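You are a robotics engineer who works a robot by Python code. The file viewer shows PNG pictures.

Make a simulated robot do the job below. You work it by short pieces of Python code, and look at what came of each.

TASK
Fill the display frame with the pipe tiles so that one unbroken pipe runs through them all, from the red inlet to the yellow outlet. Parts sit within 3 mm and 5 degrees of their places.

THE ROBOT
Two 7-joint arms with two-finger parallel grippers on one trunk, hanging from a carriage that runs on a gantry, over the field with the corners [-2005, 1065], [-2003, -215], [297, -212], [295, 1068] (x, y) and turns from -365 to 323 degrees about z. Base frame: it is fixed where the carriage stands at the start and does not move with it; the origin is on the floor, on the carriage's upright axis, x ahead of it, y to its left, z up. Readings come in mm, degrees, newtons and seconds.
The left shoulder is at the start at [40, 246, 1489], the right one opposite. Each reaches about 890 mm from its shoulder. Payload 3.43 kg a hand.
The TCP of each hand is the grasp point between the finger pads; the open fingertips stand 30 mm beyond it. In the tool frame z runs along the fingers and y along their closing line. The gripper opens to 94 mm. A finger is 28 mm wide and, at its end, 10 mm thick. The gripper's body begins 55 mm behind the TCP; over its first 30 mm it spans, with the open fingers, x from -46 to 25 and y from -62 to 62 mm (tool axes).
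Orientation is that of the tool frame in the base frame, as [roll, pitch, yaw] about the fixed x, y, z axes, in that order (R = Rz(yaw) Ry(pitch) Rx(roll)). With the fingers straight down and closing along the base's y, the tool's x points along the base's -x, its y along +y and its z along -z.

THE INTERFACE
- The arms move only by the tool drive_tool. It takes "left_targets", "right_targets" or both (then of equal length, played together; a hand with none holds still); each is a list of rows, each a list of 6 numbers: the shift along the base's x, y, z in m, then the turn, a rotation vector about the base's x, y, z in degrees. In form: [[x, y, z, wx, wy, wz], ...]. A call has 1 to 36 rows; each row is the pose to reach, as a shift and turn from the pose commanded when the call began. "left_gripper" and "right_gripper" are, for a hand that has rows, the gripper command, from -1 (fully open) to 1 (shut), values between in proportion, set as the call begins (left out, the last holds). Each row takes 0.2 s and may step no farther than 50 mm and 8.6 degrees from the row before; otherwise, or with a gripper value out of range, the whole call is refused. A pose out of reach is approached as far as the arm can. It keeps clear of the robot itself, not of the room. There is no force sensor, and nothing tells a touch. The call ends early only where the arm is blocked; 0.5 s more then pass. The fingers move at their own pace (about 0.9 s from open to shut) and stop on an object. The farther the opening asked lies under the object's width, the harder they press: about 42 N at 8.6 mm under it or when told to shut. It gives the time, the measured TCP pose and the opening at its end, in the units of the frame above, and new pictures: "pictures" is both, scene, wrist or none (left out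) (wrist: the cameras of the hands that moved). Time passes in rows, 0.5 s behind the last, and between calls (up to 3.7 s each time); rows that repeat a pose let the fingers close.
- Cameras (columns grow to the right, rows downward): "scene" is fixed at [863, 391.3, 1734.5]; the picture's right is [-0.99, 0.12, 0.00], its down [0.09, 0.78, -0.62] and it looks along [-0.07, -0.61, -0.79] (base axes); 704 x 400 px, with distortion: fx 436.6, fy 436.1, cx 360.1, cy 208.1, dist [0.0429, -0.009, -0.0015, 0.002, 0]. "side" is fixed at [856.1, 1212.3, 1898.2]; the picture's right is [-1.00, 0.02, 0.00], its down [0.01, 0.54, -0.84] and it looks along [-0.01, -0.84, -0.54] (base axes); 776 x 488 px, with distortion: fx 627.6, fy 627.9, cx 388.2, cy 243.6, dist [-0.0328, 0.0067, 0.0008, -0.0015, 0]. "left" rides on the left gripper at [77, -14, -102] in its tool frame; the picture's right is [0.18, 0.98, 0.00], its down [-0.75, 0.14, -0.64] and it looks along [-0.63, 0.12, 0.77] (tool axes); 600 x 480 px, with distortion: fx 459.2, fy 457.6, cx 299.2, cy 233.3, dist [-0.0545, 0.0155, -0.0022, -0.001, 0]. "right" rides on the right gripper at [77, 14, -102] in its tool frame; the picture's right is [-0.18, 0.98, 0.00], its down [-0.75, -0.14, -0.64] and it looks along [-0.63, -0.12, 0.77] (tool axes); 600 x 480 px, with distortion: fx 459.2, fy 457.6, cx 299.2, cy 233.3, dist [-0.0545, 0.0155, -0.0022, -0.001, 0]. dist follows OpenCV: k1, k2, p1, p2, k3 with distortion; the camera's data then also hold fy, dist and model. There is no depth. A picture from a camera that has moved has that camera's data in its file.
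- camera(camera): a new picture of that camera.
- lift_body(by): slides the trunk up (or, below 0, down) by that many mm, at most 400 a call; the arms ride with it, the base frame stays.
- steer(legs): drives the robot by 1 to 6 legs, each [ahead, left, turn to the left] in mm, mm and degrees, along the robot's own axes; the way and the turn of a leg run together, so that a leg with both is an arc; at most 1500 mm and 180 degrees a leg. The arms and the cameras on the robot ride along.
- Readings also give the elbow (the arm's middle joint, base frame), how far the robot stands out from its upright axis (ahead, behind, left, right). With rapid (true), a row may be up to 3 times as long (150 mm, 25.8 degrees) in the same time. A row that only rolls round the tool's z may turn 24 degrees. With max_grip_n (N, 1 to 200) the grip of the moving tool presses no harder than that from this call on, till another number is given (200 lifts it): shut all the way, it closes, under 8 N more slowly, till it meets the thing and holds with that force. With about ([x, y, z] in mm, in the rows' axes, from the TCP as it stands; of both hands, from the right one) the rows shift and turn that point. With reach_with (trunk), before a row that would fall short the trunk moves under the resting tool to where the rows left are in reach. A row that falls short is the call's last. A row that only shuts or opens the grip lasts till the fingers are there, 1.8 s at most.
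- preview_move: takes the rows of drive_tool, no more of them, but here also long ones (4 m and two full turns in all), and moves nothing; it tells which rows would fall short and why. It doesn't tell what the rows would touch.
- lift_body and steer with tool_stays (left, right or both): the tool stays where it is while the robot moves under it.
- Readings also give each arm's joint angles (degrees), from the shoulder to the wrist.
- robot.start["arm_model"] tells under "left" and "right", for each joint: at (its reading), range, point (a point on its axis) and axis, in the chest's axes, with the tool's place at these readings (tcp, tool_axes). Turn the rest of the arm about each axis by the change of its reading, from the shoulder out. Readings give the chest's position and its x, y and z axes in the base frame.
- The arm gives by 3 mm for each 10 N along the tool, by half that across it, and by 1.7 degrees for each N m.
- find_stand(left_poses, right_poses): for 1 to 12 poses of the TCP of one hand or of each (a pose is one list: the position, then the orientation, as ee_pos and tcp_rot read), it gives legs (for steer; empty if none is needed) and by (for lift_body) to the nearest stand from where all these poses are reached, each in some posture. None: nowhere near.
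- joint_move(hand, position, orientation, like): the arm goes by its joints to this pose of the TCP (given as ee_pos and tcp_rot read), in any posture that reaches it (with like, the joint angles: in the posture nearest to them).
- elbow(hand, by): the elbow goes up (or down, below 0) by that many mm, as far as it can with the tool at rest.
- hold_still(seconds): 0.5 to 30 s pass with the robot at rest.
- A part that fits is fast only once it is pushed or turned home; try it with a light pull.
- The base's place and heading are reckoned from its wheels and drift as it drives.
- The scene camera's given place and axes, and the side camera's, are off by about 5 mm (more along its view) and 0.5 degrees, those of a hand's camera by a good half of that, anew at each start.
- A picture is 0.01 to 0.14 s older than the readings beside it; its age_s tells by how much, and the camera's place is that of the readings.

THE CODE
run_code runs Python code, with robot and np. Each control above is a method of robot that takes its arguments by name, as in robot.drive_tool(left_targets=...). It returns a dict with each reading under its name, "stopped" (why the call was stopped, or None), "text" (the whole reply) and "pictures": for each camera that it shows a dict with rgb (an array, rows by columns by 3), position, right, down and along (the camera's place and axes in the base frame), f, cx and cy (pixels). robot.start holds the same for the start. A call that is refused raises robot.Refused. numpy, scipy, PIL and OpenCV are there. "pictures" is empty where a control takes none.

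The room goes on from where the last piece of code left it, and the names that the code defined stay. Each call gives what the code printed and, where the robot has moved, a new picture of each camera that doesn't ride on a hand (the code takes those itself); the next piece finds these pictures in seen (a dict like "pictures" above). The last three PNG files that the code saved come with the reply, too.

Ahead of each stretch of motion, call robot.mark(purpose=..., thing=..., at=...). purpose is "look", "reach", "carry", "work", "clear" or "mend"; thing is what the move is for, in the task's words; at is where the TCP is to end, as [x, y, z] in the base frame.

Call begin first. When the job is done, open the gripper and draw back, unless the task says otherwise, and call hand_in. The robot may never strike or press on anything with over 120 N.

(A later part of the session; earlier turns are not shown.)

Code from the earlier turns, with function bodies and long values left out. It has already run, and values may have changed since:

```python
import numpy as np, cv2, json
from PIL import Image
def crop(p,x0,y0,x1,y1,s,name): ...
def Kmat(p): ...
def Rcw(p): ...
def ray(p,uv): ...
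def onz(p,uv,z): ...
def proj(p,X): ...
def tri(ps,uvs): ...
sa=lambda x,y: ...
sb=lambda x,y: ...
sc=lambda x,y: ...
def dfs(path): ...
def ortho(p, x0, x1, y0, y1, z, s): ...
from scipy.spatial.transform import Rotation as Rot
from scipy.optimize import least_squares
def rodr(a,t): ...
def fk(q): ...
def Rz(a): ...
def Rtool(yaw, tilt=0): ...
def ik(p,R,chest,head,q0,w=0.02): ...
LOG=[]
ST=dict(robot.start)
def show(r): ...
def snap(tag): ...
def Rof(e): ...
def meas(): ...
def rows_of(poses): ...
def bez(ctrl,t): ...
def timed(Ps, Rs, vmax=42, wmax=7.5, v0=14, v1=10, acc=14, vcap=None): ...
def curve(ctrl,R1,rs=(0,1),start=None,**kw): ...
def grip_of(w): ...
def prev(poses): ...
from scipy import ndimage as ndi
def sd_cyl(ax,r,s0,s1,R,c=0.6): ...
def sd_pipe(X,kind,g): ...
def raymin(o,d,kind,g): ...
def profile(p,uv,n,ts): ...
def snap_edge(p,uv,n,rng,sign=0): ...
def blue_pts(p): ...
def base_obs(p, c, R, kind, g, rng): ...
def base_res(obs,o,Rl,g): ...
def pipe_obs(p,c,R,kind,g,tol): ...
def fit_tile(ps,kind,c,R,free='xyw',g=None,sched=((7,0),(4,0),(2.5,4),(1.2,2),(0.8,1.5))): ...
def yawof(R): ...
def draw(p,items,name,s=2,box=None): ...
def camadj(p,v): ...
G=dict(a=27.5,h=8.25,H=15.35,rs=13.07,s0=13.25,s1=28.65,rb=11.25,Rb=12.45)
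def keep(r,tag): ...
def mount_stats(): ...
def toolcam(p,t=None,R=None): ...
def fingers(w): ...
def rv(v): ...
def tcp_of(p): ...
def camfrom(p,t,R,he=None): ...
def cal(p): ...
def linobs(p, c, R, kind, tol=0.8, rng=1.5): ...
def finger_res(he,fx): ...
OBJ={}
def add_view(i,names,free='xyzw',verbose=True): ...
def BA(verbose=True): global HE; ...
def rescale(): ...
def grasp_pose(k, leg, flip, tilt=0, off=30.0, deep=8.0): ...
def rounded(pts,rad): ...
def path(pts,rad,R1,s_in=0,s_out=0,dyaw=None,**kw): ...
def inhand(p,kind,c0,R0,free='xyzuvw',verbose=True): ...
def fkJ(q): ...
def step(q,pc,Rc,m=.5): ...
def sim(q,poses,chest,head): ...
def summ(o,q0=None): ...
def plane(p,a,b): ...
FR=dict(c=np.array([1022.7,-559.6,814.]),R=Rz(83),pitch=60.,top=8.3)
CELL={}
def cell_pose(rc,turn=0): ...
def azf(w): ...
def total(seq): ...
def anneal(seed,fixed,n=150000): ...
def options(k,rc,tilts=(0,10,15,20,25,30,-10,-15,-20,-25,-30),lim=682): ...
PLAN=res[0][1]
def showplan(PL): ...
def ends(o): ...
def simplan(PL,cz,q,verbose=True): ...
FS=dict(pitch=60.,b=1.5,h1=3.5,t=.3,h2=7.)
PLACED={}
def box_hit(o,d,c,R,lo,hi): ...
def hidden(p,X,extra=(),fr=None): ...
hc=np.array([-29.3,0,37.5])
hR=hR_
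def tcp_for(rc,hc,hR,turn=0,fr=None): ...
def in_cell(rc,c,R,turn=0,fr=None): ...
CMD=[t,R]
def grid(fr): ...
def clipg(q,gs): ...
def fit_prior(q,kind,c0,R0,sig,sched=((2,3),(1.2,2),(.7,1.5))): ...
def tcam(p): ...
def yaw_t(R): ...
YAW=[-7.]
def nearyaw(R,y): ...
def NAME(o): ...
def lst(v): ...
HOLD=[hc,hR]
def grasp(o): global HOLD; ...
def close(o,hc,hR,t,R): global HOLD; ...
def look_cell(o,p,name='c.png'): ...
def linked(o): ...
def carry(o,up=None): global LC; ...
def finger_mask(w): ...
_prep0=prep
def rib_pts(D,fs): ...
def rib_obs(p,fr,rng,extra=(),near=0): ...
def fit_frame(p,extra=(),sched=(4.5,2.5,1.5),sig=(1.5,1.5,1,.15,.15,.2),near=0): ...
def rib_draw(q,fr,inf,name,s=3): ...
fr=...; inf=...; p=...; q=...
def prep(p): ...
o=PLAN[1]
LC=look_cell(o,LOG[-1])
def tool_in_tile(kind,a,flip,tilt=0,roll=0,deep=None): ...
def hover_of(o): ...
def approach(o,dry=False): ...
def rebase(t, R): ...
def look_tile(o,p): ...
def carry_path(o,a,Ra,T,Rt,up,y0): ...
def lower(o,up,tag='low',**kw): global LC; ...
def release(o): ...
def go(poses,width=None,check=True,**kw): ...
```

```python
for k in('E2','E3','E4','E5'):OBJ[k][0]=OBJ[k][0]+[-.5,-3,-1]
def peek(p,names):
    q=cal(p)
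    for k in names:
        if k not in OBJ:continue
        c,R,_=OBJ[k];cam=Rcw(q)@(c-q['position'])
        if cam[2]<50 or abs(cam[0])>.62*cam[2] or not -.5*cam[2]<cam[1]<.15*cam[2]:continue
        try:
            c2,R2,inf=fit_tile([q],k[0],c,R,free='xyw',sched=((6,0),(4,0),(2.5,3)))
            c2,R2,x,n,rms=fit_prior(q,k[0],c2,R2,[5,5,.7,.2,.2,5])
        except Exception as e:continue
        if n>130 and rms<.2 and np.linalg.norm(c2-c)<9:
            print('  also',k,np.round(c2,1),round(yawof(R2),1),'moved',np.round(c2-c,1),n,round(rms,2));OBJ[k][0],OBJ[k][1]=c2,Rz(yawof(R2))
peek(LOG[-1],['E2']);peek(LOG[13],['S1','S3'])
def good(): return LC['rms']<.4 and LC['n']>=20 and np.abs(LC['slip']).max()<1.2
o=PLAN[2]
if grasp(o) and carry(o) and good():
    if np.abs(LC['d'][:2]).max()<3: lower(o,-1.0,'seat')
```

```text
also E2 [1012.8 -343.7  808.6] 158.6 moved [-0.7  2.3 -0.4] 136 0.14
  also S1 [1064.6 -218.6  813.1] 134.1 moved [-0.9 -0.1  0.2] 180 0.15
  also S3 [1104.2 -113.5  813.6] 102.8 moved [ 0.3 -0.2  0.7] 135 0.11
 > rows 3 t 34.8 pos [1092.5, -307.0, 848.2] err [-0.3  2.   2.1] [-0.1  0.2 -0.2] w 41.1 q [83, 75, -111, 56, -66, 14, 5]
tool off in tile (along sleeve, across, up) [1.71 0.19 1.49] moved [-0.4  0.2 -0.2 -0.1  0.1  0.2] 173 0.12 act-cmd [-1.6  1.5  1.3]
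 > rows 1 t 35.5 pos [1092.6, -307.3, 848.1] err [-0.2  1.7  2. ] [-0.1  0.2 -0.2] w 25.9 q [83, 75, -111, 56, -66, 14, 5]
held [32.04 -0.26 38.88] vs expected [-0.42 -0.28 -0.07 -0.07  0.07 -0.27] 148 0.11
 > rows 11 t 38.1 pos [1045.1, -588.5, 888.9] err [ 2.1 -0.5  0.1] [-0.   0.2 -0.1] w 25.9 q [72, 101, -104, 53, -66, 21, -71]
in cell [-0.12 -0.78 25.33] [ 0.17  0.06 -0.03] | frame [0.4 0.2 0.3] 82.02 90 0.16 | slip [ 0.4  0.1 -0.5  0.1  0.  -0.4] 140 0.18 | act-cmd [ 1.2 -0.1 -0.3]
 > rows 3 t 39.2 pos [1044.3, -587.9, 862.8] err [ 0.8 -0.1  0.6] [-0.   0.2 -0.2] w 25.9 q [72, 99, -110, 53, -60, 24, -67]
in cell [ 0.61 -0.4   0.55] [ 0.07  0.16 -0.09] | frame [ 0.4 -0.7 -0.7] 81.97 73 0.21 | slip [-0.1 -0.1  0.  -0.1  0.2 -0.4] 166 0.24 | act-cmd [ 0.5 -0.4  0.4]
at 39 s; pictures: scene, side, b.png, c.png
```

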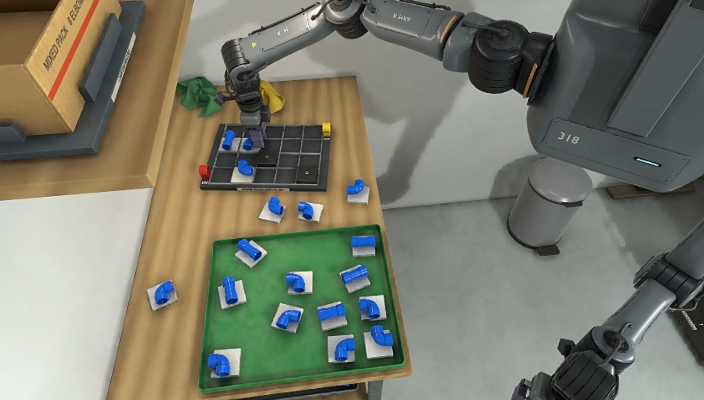

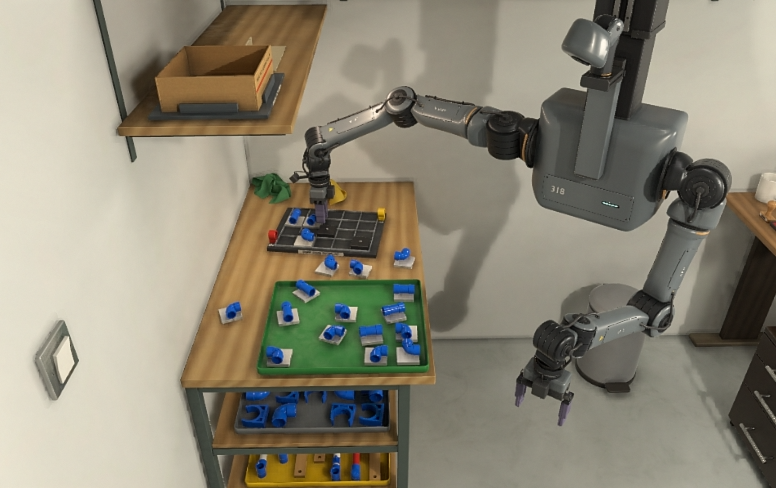

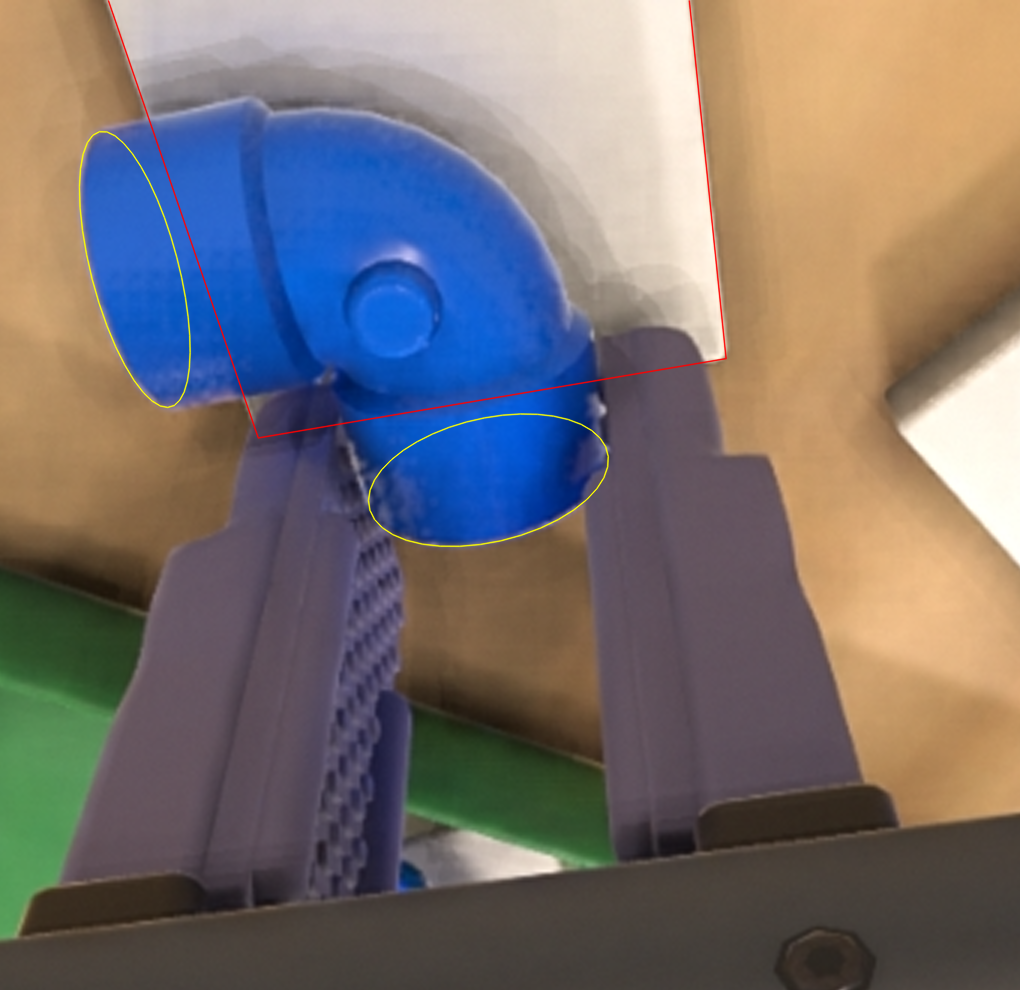

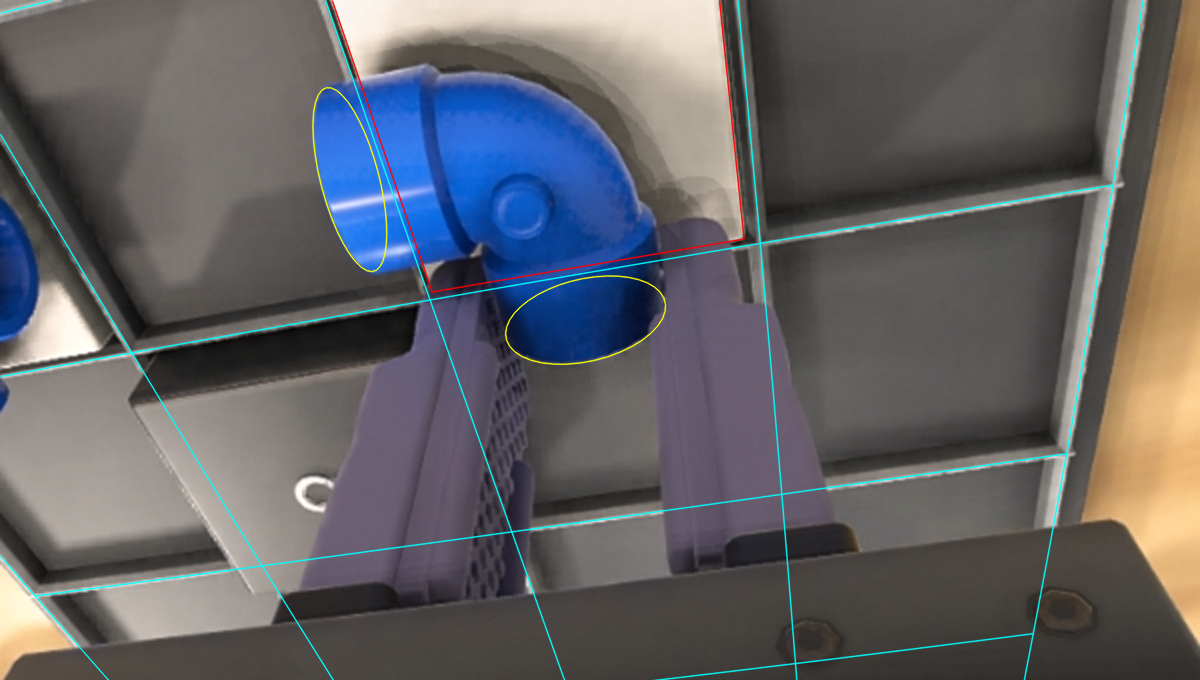

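```python
def release(o):
    robot.mark(purpose='clear',thing=NAME(o),at=lst(CMD[0]-CMD[1][:,2]*45))
    r=go([tuple(CMD)],width=37,pictures='wrist',check=False);p=keep(r,'open%d%d'%o['cell']);q=cal(p);t,R=tcp_of(p)
    kind=o['tile'][0];c,Rr,x,n,rms=fit_prior(q,kind,t+R@HOLD[0],R@HOLD[1],[1.5,1.5,1.5,1,1,2])
    fr,inf=fit_frame(q,[(kind,c,Rr)]);d,w=in_cell(o['cell'],c,Rr,o['turn'],fr)
    print('released: in cell',np.round(d,2),np.round(w,2),'n',n,round(rms,2),'frame',np.round(inf['x'][:3],1),inf['n'],round(inf['rms'],2))
    PLACED[o['cell']]=(kind,FR['c']+FR['R']@(d+[(o['cell'][0]-1.5)*60,(o['cell'][1]-2)*60,G['h']]),FR['R']@Rz(CELL[o['cell']][1]+o['turn']+w[2]))
    draw(q,[(kind,c,Rr)]+clipg(q,grid(fr)),'a.png',2,(0,0,600,340))
    return np.abs(d[:2]).max()<2 and abs(d[2])<2 and np.abs(w).max()<2.5
def cycle(i,seat=True):
    o=PLAN[i]
    if not release(PLAN[i-1]):return
    if not approach(o):return
    peek(LOG[-1],[k for k in OBJ if k!=o['tile']])
    if grasp(o) and carry(o) and good() and seat and np.abs(LC['d'][:2]).max()<3: lower(o,-1.0,'seat')
cycle(3)
```

```text
> rows 1 t 39.9 pos [1044.2, -587.9, 862.7] err [ 0.7 -0.1  0.5] [-0.   0.1 -0.2] w 36.8 q [72, 99, -110, 53, -60, 24, -67]
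released: in cell [ 0.63 -0.07  0.22] [-0.49  0.81  0.08] n 197 0.21 frame [ 0.6 -0.7 -0.8] 75 0.21
whole: every row is in reach
 > rows 10 t 42.3 pos [942.9, -343.0, 893.4] err [-0.1  0.5  0.9] [-0.2 -0.2  0.1] w 36.8 q [68, 102, -89, 104, -69, 0, -18]
E3 seen [ 912.9 -333.1  808.4] -16.7 moved [-0.6  1.9 -0.6] 138 0.14
act-cmd [-0.5 -0.1  0.8]
 > rows 3 t 43.3 pos [942.4, -341.6, 847.4] err [0.1 0.3 1.5] [-0.1 -0.1  0.2] w 36.8 q [64, 99, -94, 101, -61, -2, -18]
tool off in tile (along sleeve, across, up) [ 0.  -0.   1.2] moved [-0.  -0.5  0.4 -0.   0.2  0. ] 97 0.15 act-cmd [ 0.1 -0.5  1.5]
 > rows 1 t 44.0 pos [942.4, -341.7, 847.3] err [0.1 0.2 1.4] [-0.1 -0.1  0.2] w 25.6 q [64, 99, -94, 101, -61, -2, -18]
held [-31.14  -0.11  38.5 ] vs expected [-0.24 -0.1  -0.04 -0.11 -0.14  0.12] 63 0.12
 > rows 9 t 46.3 pos [925.7, -569.7, 889.7] err [-1.2  2.   1.1] [-0.   0.2 -0.6] w 25.6 q [66, 122, -102, 93, -56, 11, -54]
in cell [ 1.39  1.16 26.5 ] [ 0.17 -0.13 -0.53] | frame [-0.1 -0.3 -0. ] 82.08 85 0.25 | slip [ 0.   0.  -0.1  0.  -0.1 -0. ] 63 0.12 | act-cmd [-0.9  1.1  0.5]
 > rows 3 t 47.2 pos [929.5, -571.6, 863.6] err [2.5 0.6 2. ] [ 0.1  0.5 -0.6] w 25.6 q [68, 120, -107, 90, -53, 11, -55]
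in cell [-0.54 -0.56  1.04] [ 0.48 -0.15 -0.56] | frame [ 1.3  0.3 -0.1] 82.08 71 0.21 | slip [-0.   0.  -0.3  0.  -0.1 -0. ] 49 0.09 | act-cmd [ 2.  -0.2  1.7]
at 47 s; pictures: scene, side, a.png, b.png, c.png
```

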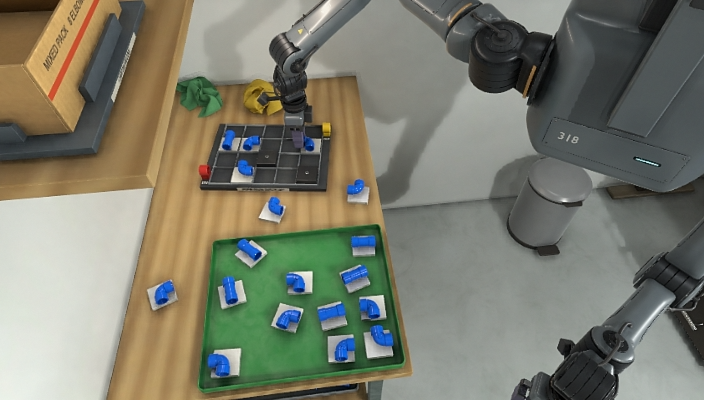

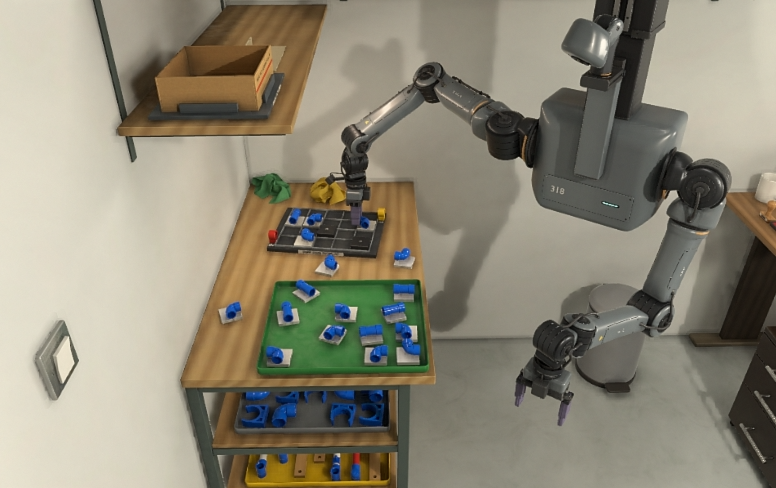

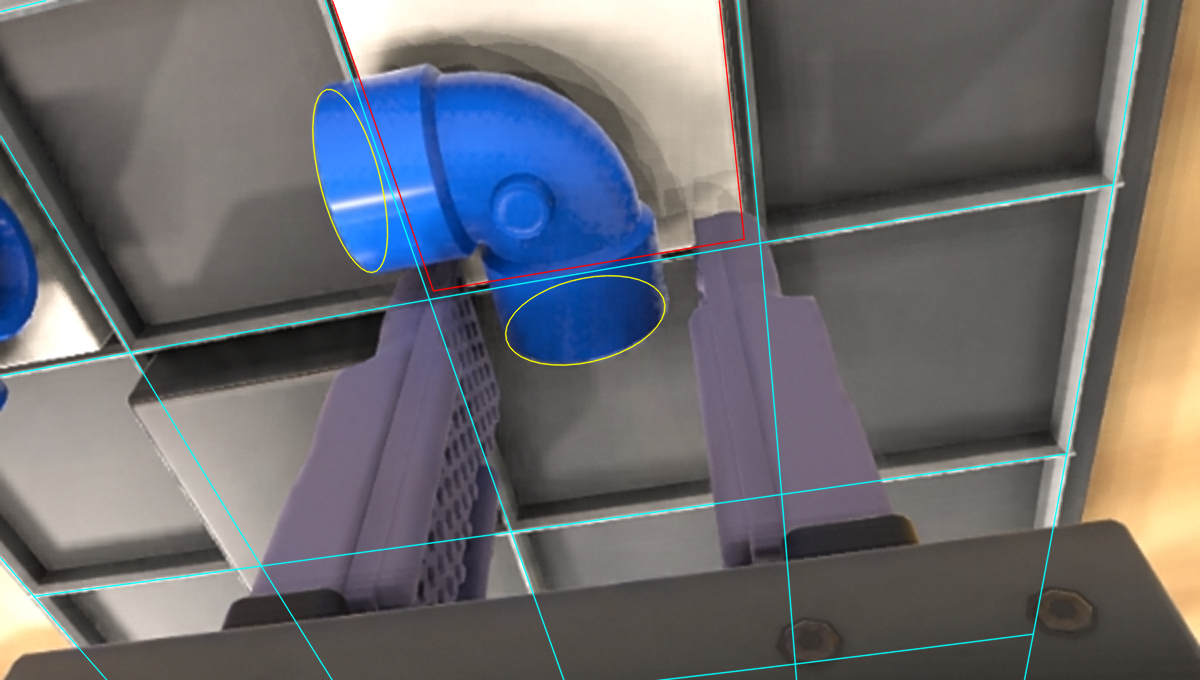

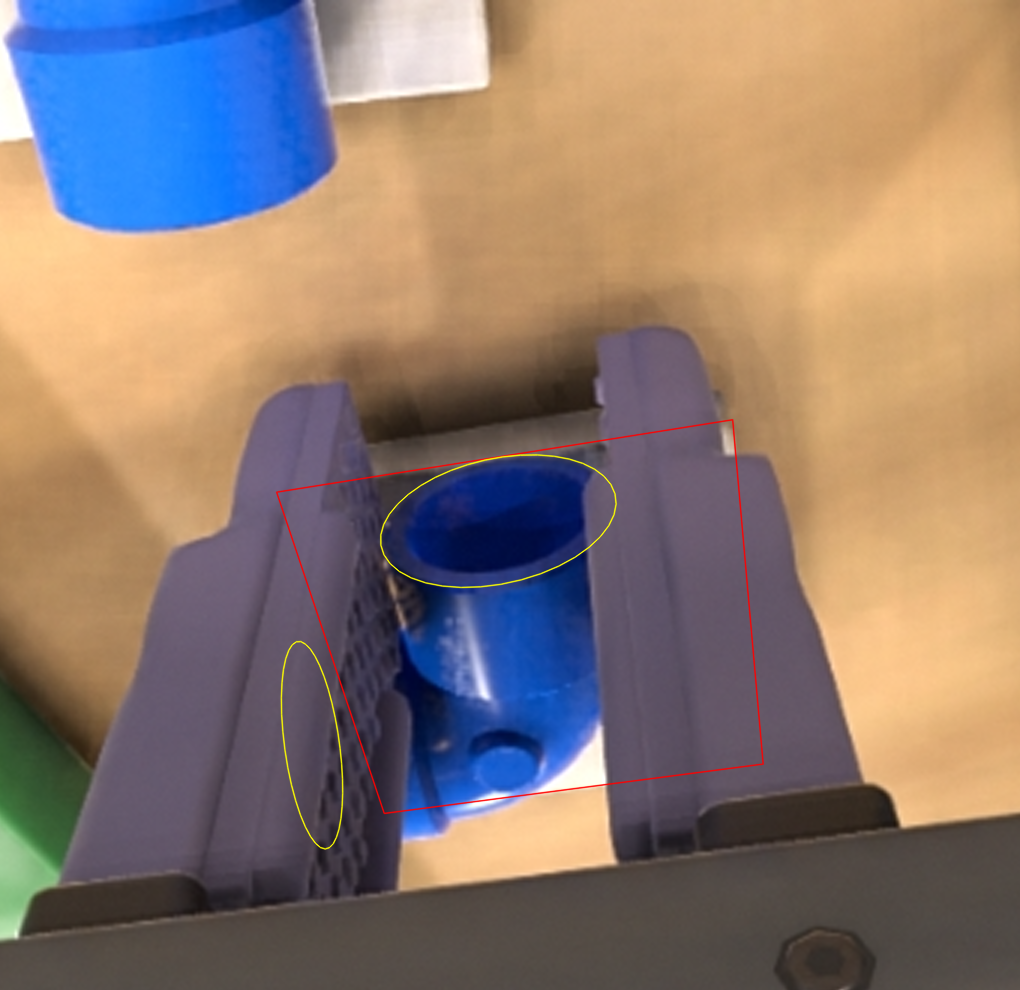

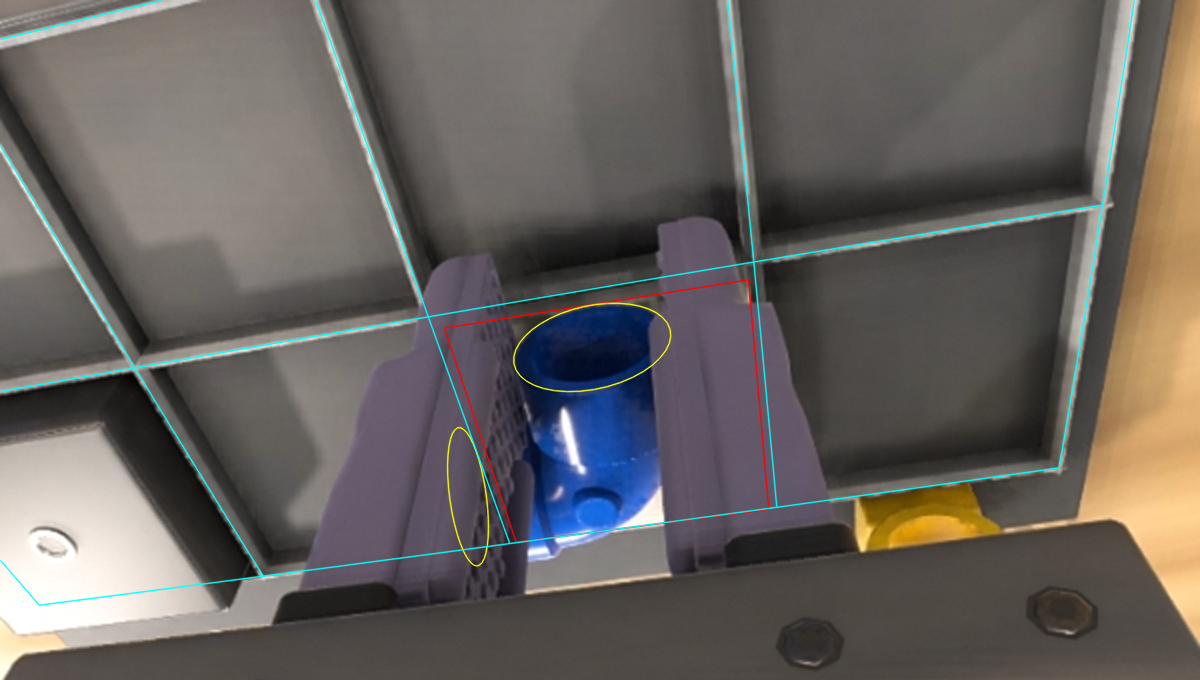

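```python
if release(PLAN[3]):
    approach(PLAN[4]);q=cal(LOG[-1]);c,R,x,n,rms=fit_prior(q,'E',*OBJ['E4'][:2],[3,3,3,5,5,3]);print(np.round(x,2),n,rms)
    crop(LOG[-1],180,0,450,240,4,'c.png')
```

```text
> rows 1 t 48.0 pos [928.8, -572.5, 859.9] err [ 1.8 -0.3 -1.7] [ 0.1  0.  -0.3] w 36.6 q [68, 120, -108, 90, -52, 11, -55]
released: in cell [ 0.33  0.89 -3.34] [-1.95  0.59 -1.51] n 110 0.2 frame [ 0.3 -0.5 -0.4] 67 0.18
at 48 s; pictures: scene, side, a.png
```

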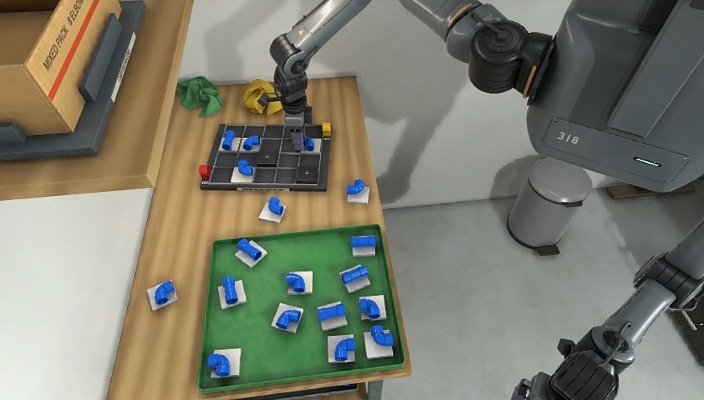

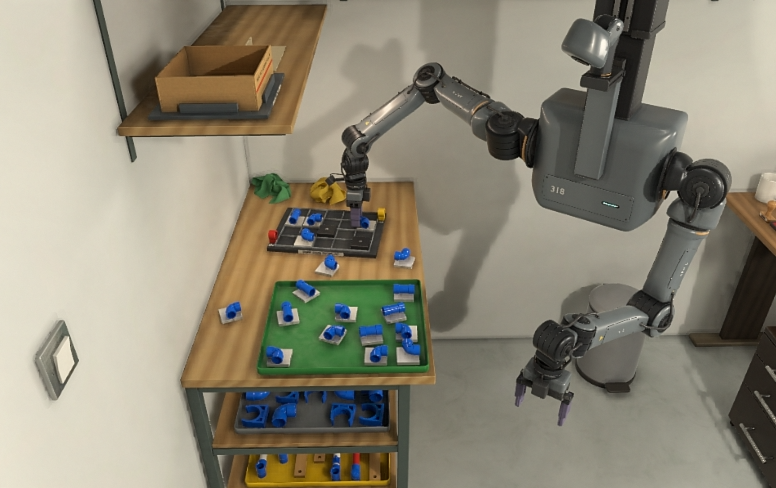

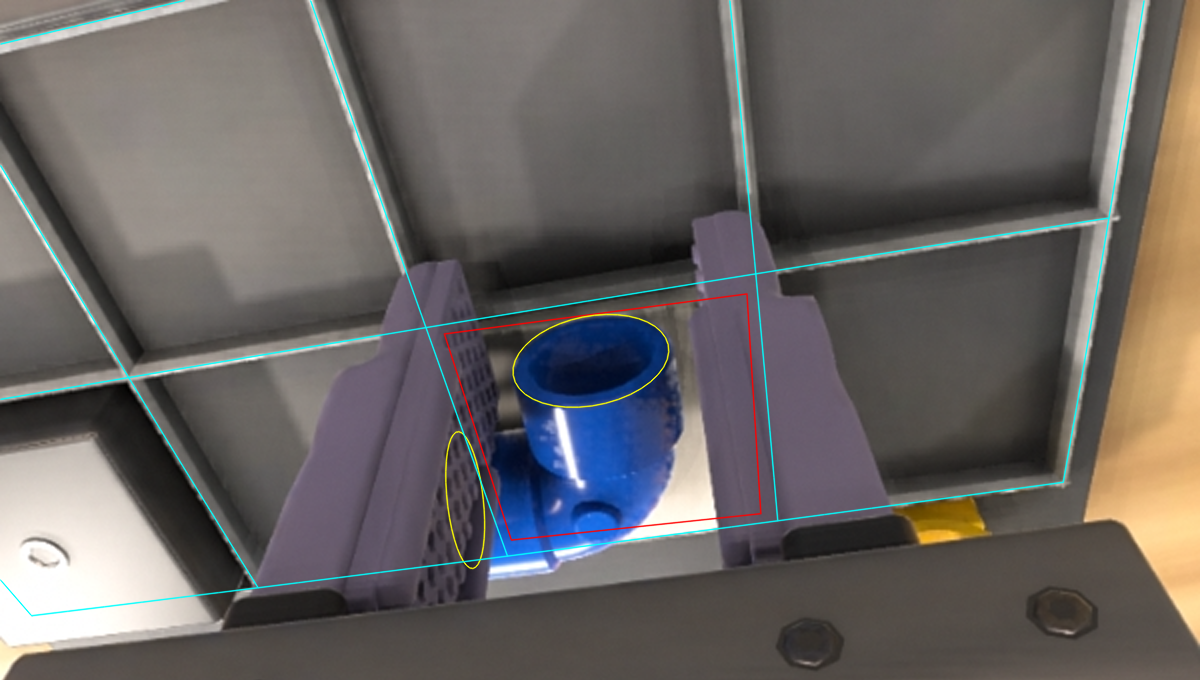

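```python
def check_placed(o,p,name='a.png'):
    kind=o['tile'][0];q=cal(p);rc=o['cell'];PLACED.pop(rc,None)
    fr,inf=fit_frame(q,[(kind,*cell_pose(rc,o['turn']))])
    c0=fr['c']+fr['R']@np.array([(rc[0]-1.5)*60,(rc[1]-2)*60,G['h']]);R0=fr['R']@Rz(CELL[rc][1]+o['turn'])
    c,Rr,x,n,rms=fit_prior(q,kind,c0,R0,[1.5,1.5,1.5,1,1,2]);d,w=in_cell(rc,c,Rr,o['turn'],fr)
    print('released: in cell',np.round(d,2),np.round(w,2),'n',n,round(rms,2),'frame',np.round(inf['x'][:3],1),inf['n'],round(inf['rms'],2))
    PLACED[rc]=(kind,FR['c']+FR['R']@(d+[(rc[0]-1.5)*60,(rc[1]-2)*60,G['h']]),FR['R']@Rz(CELL[rc][1]+o['turn']+w[2]))
    draw(q,[(kind,c,Rr)]+clipg(q,grid(fr)),name,2,(0,0,600,340))
    return np.abs(d[:2]).max()<2 and abs(d[2])<2 and np.abs(w).max()<2.5
def release(o):
    robot.mark(purpose='clear',thing=NAME(o),at=lst(CMD[0]-CMD[1][:,2]*45))
    r=go([tuple(CMD)],width=37,pictures='wrist',check=False);return check_placed(o,keep(r,'open%d%d'%o['cell']))
if check_placed(PLAN[3],LOG[-1]):
    approach(PLAN[4]);q=cal(LOG[-1]);c,R,x,n,rms=fit_prior(q,'E',*OBJ['E4'][:2],[3,3,3,5,5,3]);print(np.round(x,2),n,rms)
    crop(LOG[-1],180,0,450,240,4,'c.png')
```

```text
released: in cell [ 0.14  1.25 -2.16] [ 0.78  2.13 -2.41] n 100 0.21 frame [ 0.3 -0.5 -0.4] 61 0.14
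at 48 s; pictures: a.png
```

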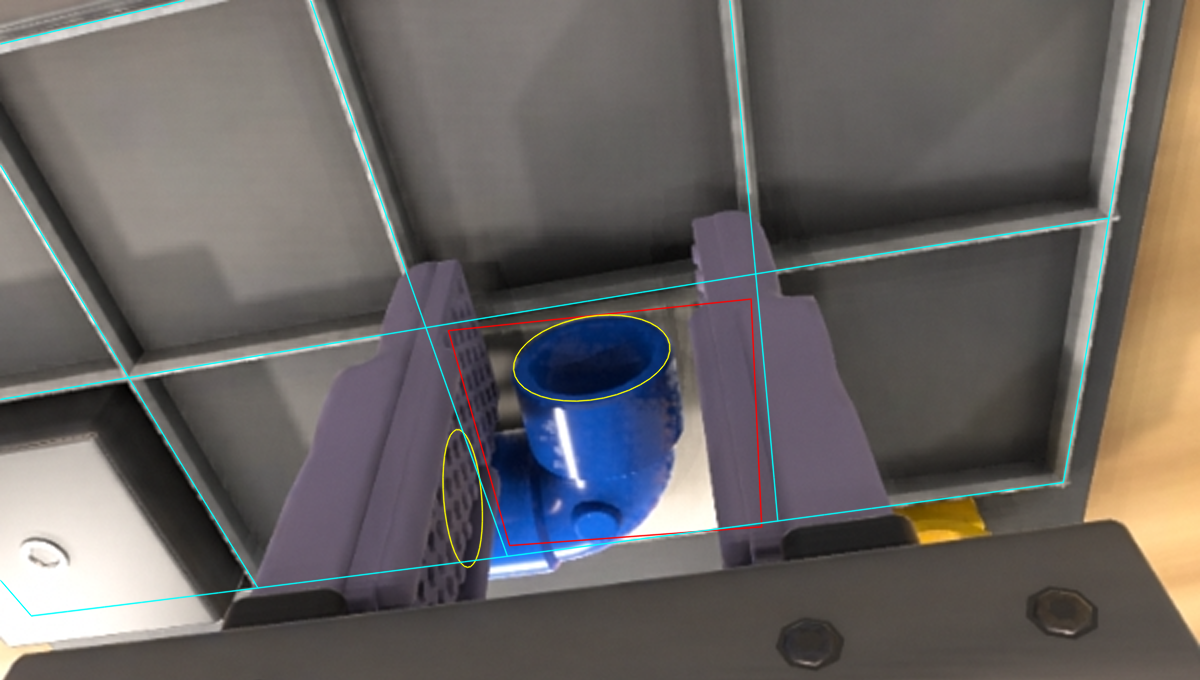

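```python
p=LOG[-1];q=cal(p);o=PLAN[3];rc=o['cell'];fr,inf=fit_frame(q,[('E',*cell_pose(rc))])
c0=fr['c']+fr['R']@np.array([(rc[0]-1.5)*60,(rc[1]-2)*60,G['h']+.4]);R0=fr['R']@Rz(CELL[rc][1])
draw(q,[('E',c0,R0)],'a.png',6,(210,120,400,305));crop(p,210,120,400,305,6,'b.png')
```

```text
at 48 s; pictures: a.png, b.png
```

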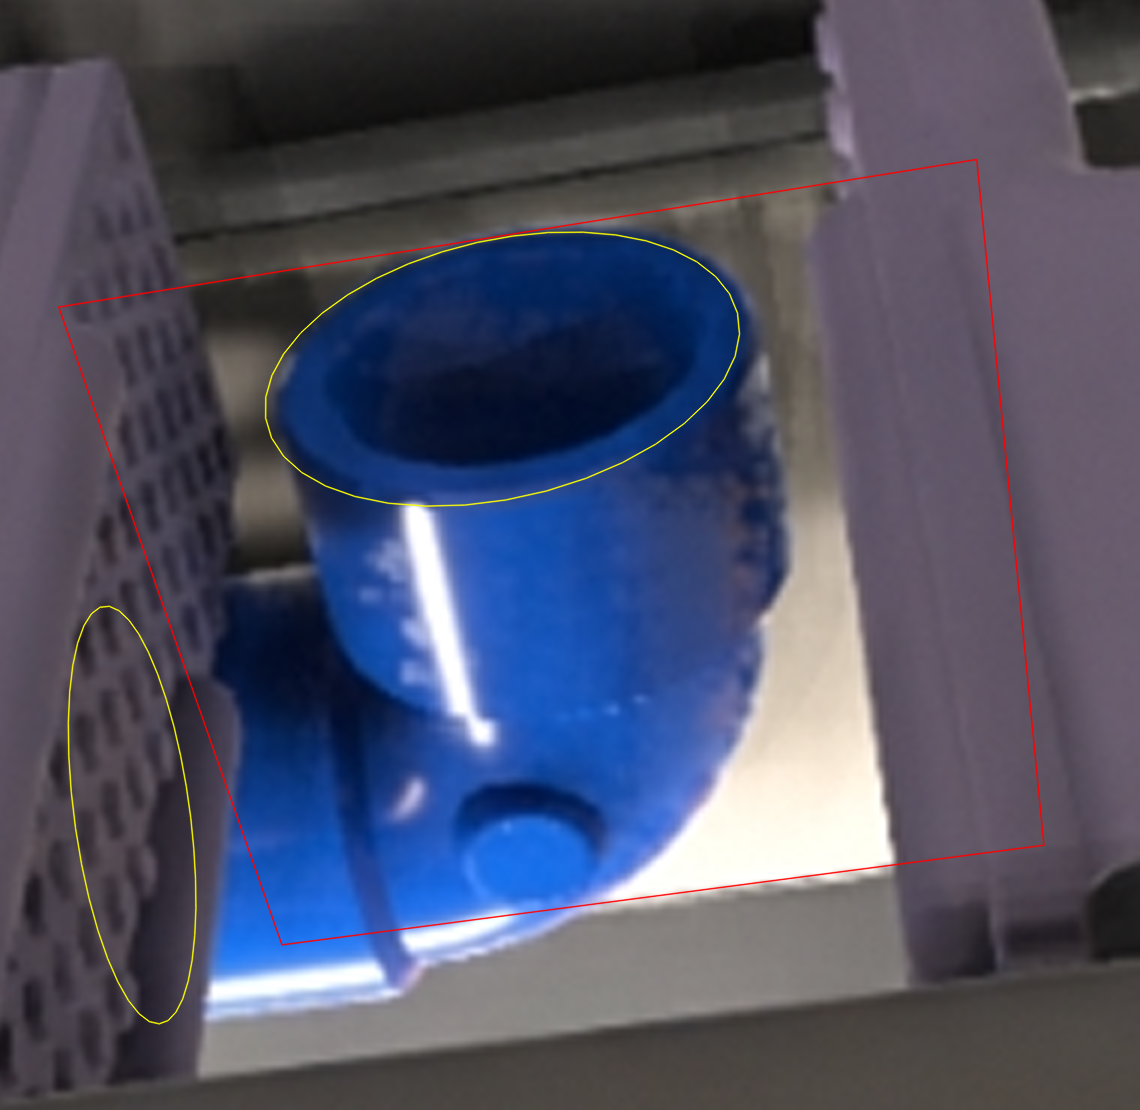

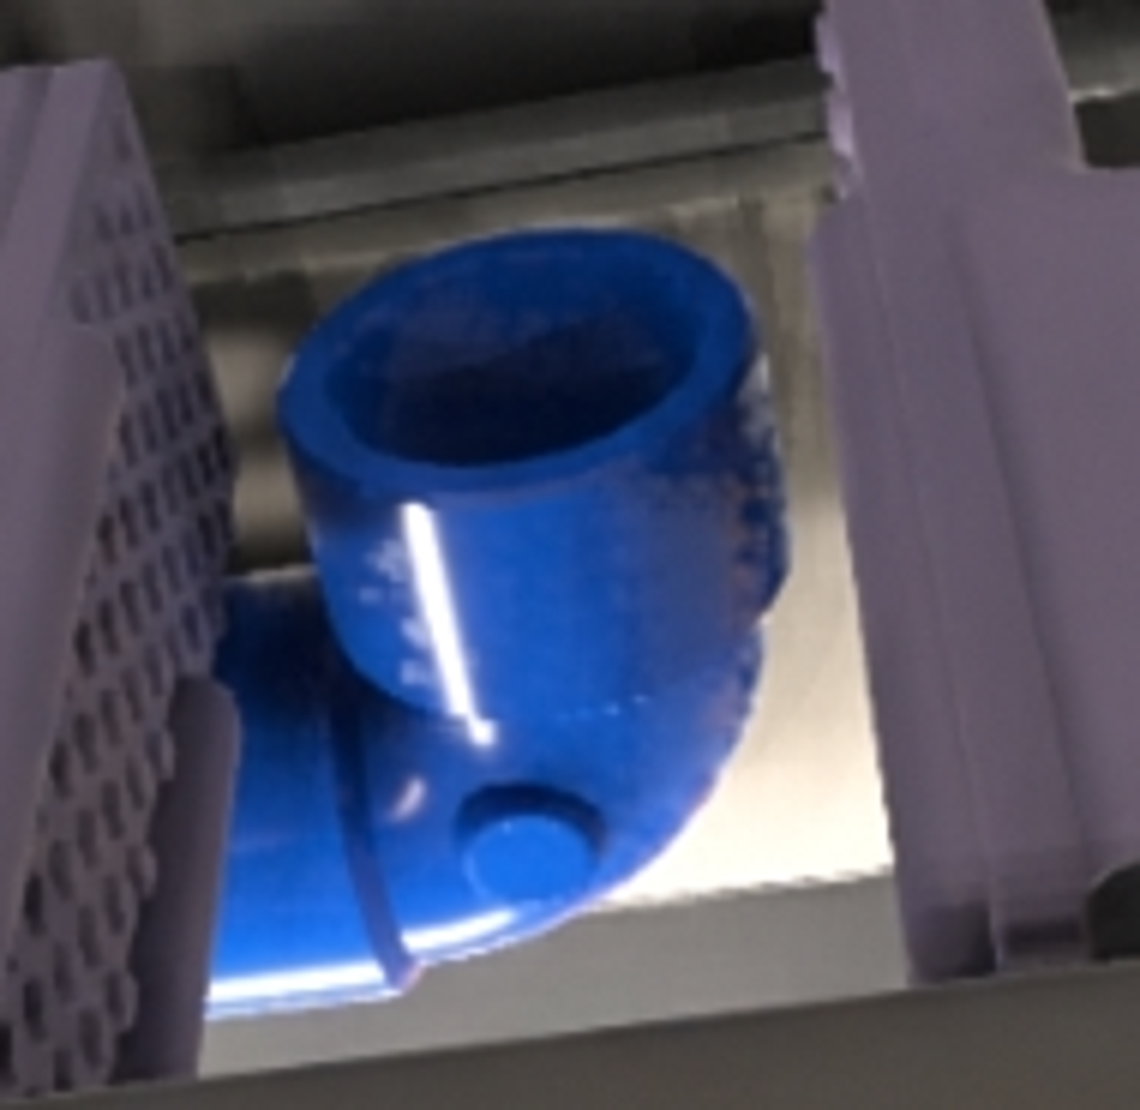

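```python
def blue_pts(p):
    prep(p)
    if 'bp' not in p:
        cs,_=cv2.findContours(p['blue'].astype(np.uint8),cv2.RETR_EXTERNAL,cv2.CHAIN_APPROX_NONE)
        cs=[c[::2,0] for c in cs if len(c)>40]
        if not cs: p['bp']=np.zeros((0,2));return p['bp']
        uv=np.vstack(cs);uv=uv[~p['occ'][uv[:,1],uv[:,0]]]
        s=cv2.GaussianBlur(p['blue'].astype(np.float32),(0,0),1.8);gy,gx=np.gradient(s)
        n=-np.c_[gx[uv[:,1],uv[:,0]],gy[uv[:,1],uv[:,0]]];n/=np.linalg.norm(n,axis=1,keepdims=True)+1e-9
        q,st=snap_edge(p,uv+.5*n,n,2);pr=profile(p,q,n,np.array([2.5,3.5,4.5,5.5]))
        p['bp']=q[(st>15)&((pr[...,2]-pr[...,0]).max(1)<np.where(pr[...,1].mean(1)>pr[...,2].mean(1)+15,60,12))]
    return p['bp']
_bo=base_obs;TOPONLY=[False]
def base_obs(*a):
    o=_bo(*a);return [v for v in o if not(TOPONLY[0] and (v[1]==1))]
def check_placed(o,p,name='a.png'):
    kind=o['tile'][0];q=cal(p);rc=o['cell'];PLACED.pop(rc,None)
    fr,inf=fit_frame(q,[(kind,*cell_pose(rc,o['turn']))])
    c0=fr['c']+fr['R']@np.array([(rc[0]-1.5)*60,(rc[1]-2)*60,G['h']+.3]);R0=fr['R']@Rz(CELL[rc][1]+o['turn'])
    TOPONLY[0]=True;c,Rr,x,n,rms=fit_prior(q,kind,c0,R0,[1.2,1.2,.7,.6,.6,1],sched=((1.5,2.5),(1,2),(.6,1.5)));TOPONLY[0]=False;d,w=in_cell(rc,c,Rr,o['turn'],fr)
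    print('released: in cell',np.round(d,2),np.round(w,2),'n',n,round(rms,2),'frame',np.round(inf['x'][:3],1),inf['n'],round(inf['rms'],2))
    PLACED[rc]=(kind,FR['c']+FR['R']@(d+[(rc[0]-1.5)*60,(rc[1]-2)*60,G['h']]),FR['R']@Rz(CELL[rc][1]+o['turn']+w[2]))
    draw(q,[(kind,c,Rr)]+clipg(q,grid(fr)),name,2,(0,0,600,340))
    return np.abs(d[:2]).max()<2 and abs(d[2])<2 and np.abs(w).max()<2.5 and n>45 and rms<.25
LOG[-1].pop('bp',None)
if check_placed(PLAN[3],LOG[-1]):
    approach(PLAN[4]);q=cal(LOG[-1]);c,R,x,n,rms=fit_prior(q,'E',*OBJ['E4'][:2],[3,3,3,5,5,3]);print(np.round(x,2),n,rms)
    crop(LOG[-1],180,0,450,240,4,'c.png')
```

```text
released: in cell [-0.72 -0.46  0.9 ] [0.51 0.12 0.07] n 86 0.14 frame [ 0.3 -0.5 -0.4] 61 0.14
whole: every row is in reach
 > rows 9 t 50.2 pos [811.9, -383.5, 892.0] err [ 0.7  0.8 -0.5] [ 0.3  0.2 -0.2] w 36.6 q [68, 120, -98, 130, -62, -8, -18]
E4 seen [ 778.7 -377.3  809.3] -103.4 moved [-2.3  1.7  0.3] 165 0.12
act-cmd [ 0.8  1.1 -0.6]
[-0.09  0.08 -0.16  0.44  0.17 -0.01] 165 0.11555274429172961
at 50 s; pictures: scene, side, a.png, b.png, c.png
```

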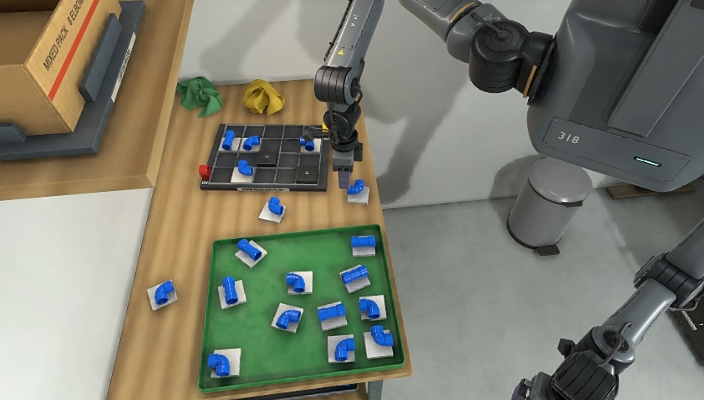

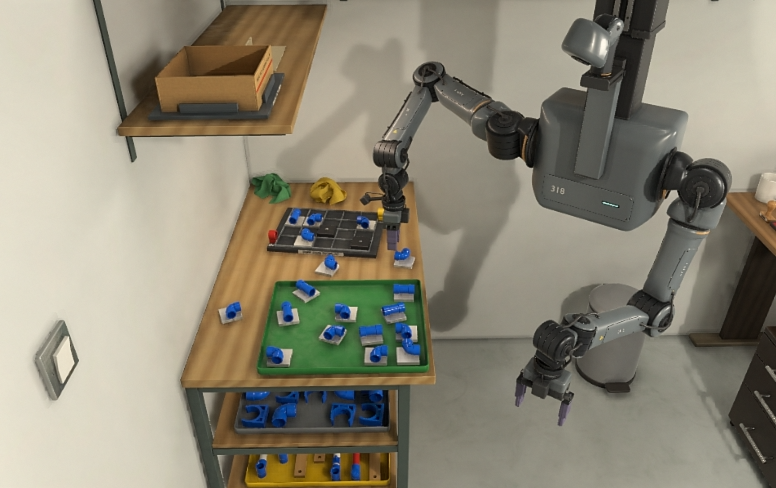

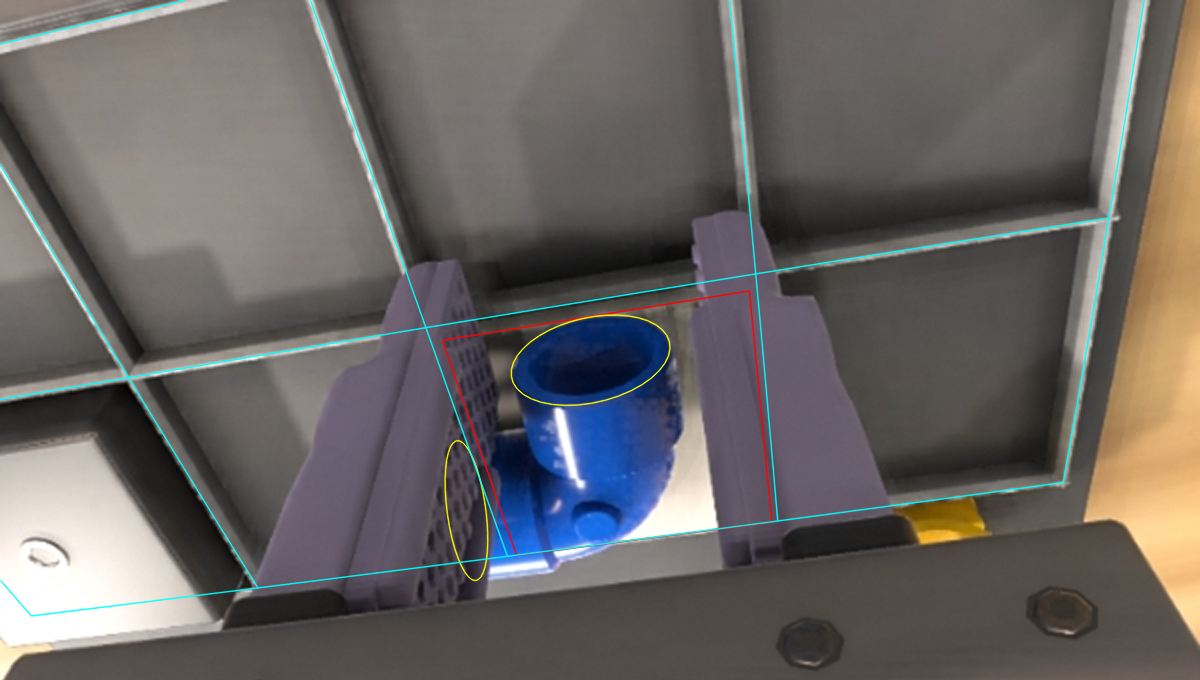

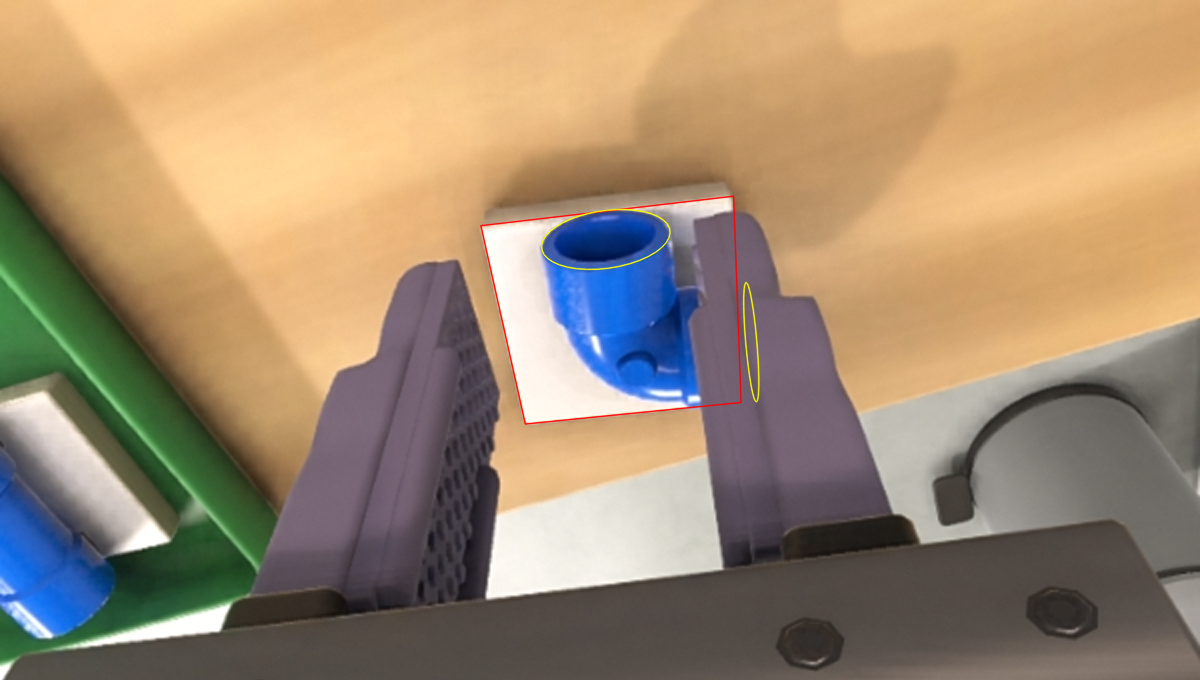

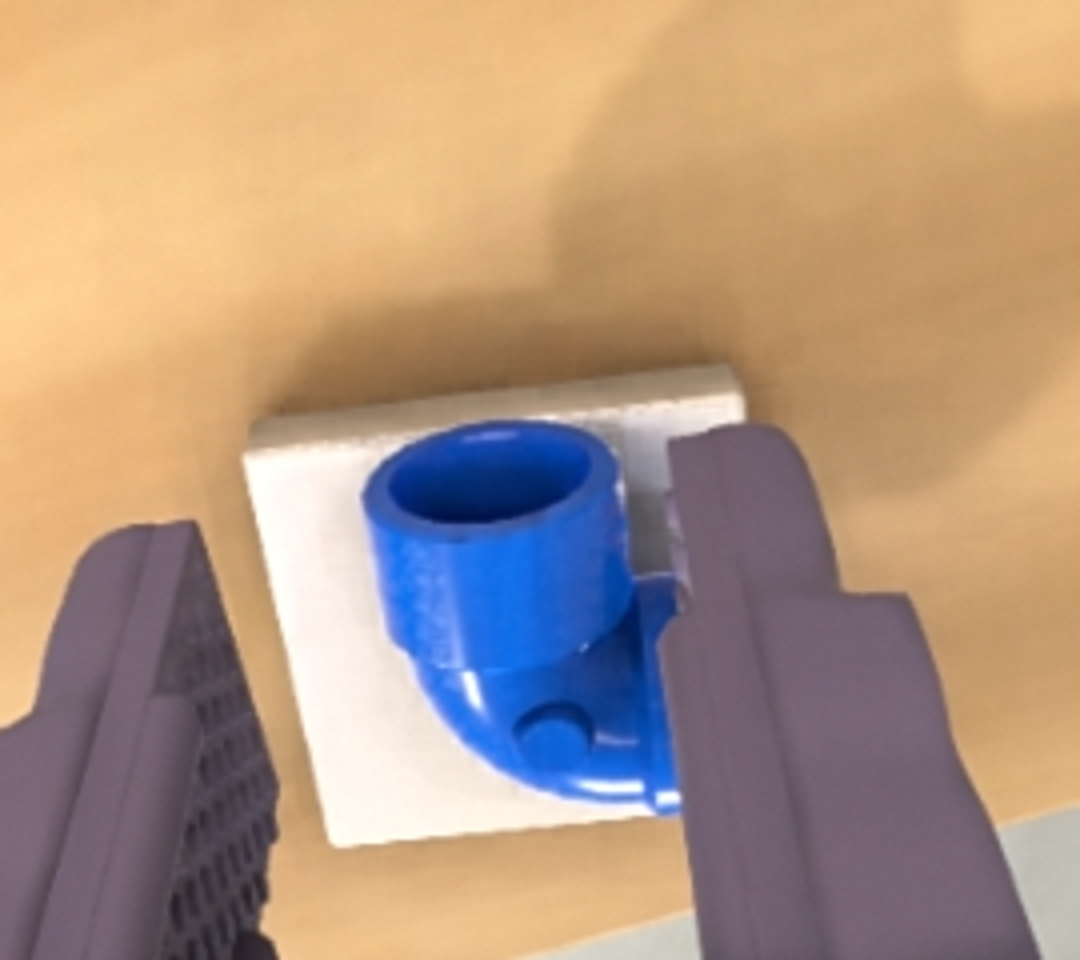

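```python
def lower(o,up,tag='low',**kw):
    global LC
    rebase(LC['t'],LC['R']);T,Rt=tcp_for(o['cell'],*HOLD,o['turn'],LC['fr']);h=LC['d'][2]
    if np.abs(LC['w']).max()<.7:
        d=LC['d'].copy();d[:2]-=np.clip(.25*d[:2],-.4,.4);Rt=CMD[1];T=CMD[0]-LC['fr']['R']@d
    else: CMD[1]=LC['R']
    tgt=T+[0,0,up]
    if h-up<20: ps=[(T+[0,0,up+(h-up)*.42],Rt),(tgt,Rt)]
    else: ps=curve([T+[0,0,h-1],T+[0,0,h-2],T+[0,0,h-5],tgt],Rt,rs=(0,.5),vmax=16,v0=4,v1=4,acc=6)
    r=go(ps,pictures='wrist')
    if not r:return False
    LC=look_cell(o,keep(r,tag+'%d%d'%o['cell']));return not r['stopped']
def finish(o):
    if grasp(o) and carry(o) and good() and np.abs(LC['d'][:2]).max()<3.5: lower(o,0,'seat')
def cycle(i):
    o=PLAN[i]
    if not release(PLAN[i-1]):return
    if not approach(o):return
    peek(LOG[-1],[k for k in OBJ if k!=o['tile']]);finish(o)
finish(PLAN[4])
```

```text
> rows 3 t 51.2 pos [809.0, -385.2, 847.1] err [ 0.4 -0.8  0.3] [ 0.2  0.4 -0. ] w 36.6 q [68, 116, -106, 126, -54, -12, -17]
tool off in tile (along sleeve, across, up) [ 0.63 -0.35  0.45] moved [-0.4 -0.6 -0.   0.   0.2  0.1] 111 0.12 act-cmd [ 0.3 -1.   0.3]
 > rows 1 t 51.9 pos [809.1, -385.2, 847.1] err [ 0.5 -0.8  0.3] [ 0.2  0.4 -0. ] w 25.9 q [68, 116, -106, 126, -54, -12, -17]
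held [-31.35   0.08  37.96] vs expected [-0.1   0.04 -0.05  0.03 -0.13 -0.04] 85 0.11
 > rows 8 t 53.9 pos [937.0, -511.1, 902.7] err [ 1.3  1.2 -3.1] [-0.   0.  -0.2] w 25.9 q [66, 120, -96, 97, -62, 8, -48]
in cell [-5.300e-01  4.000e-02  4.147e+01] [ 0.   -0.07 -0.22] | frame [ 0.7  0.9 -0.9] 82.14 54 0.36 | slip [ 0.1 -0.  -0.1 -0.  -0.   0.1] 79 0.11 | act-cmd [ 0.6  0.3 -3.4]
 > rows 5 t 55.4 pos [937.5, -512.3, 864.0] err [ 1.2 -0.6  3.1] [-0.  -0.1 -0.2] w 25.9 q [66, 116, -103, 95, -55, 7, -47]
in cell [0.25 0.13 1.84] [-0.11 -0.05 -0.3 ] | frame [0.9 0.1 0. ] 82.15 39 0.18 | slip [ 0.  -0.1  0.  -0.  -0.   0. ] 75 0.1 | act-cmd [ 0.1 -0.5  2.8]
at 55 s; pictures: scene, side, b.png, c.png
```

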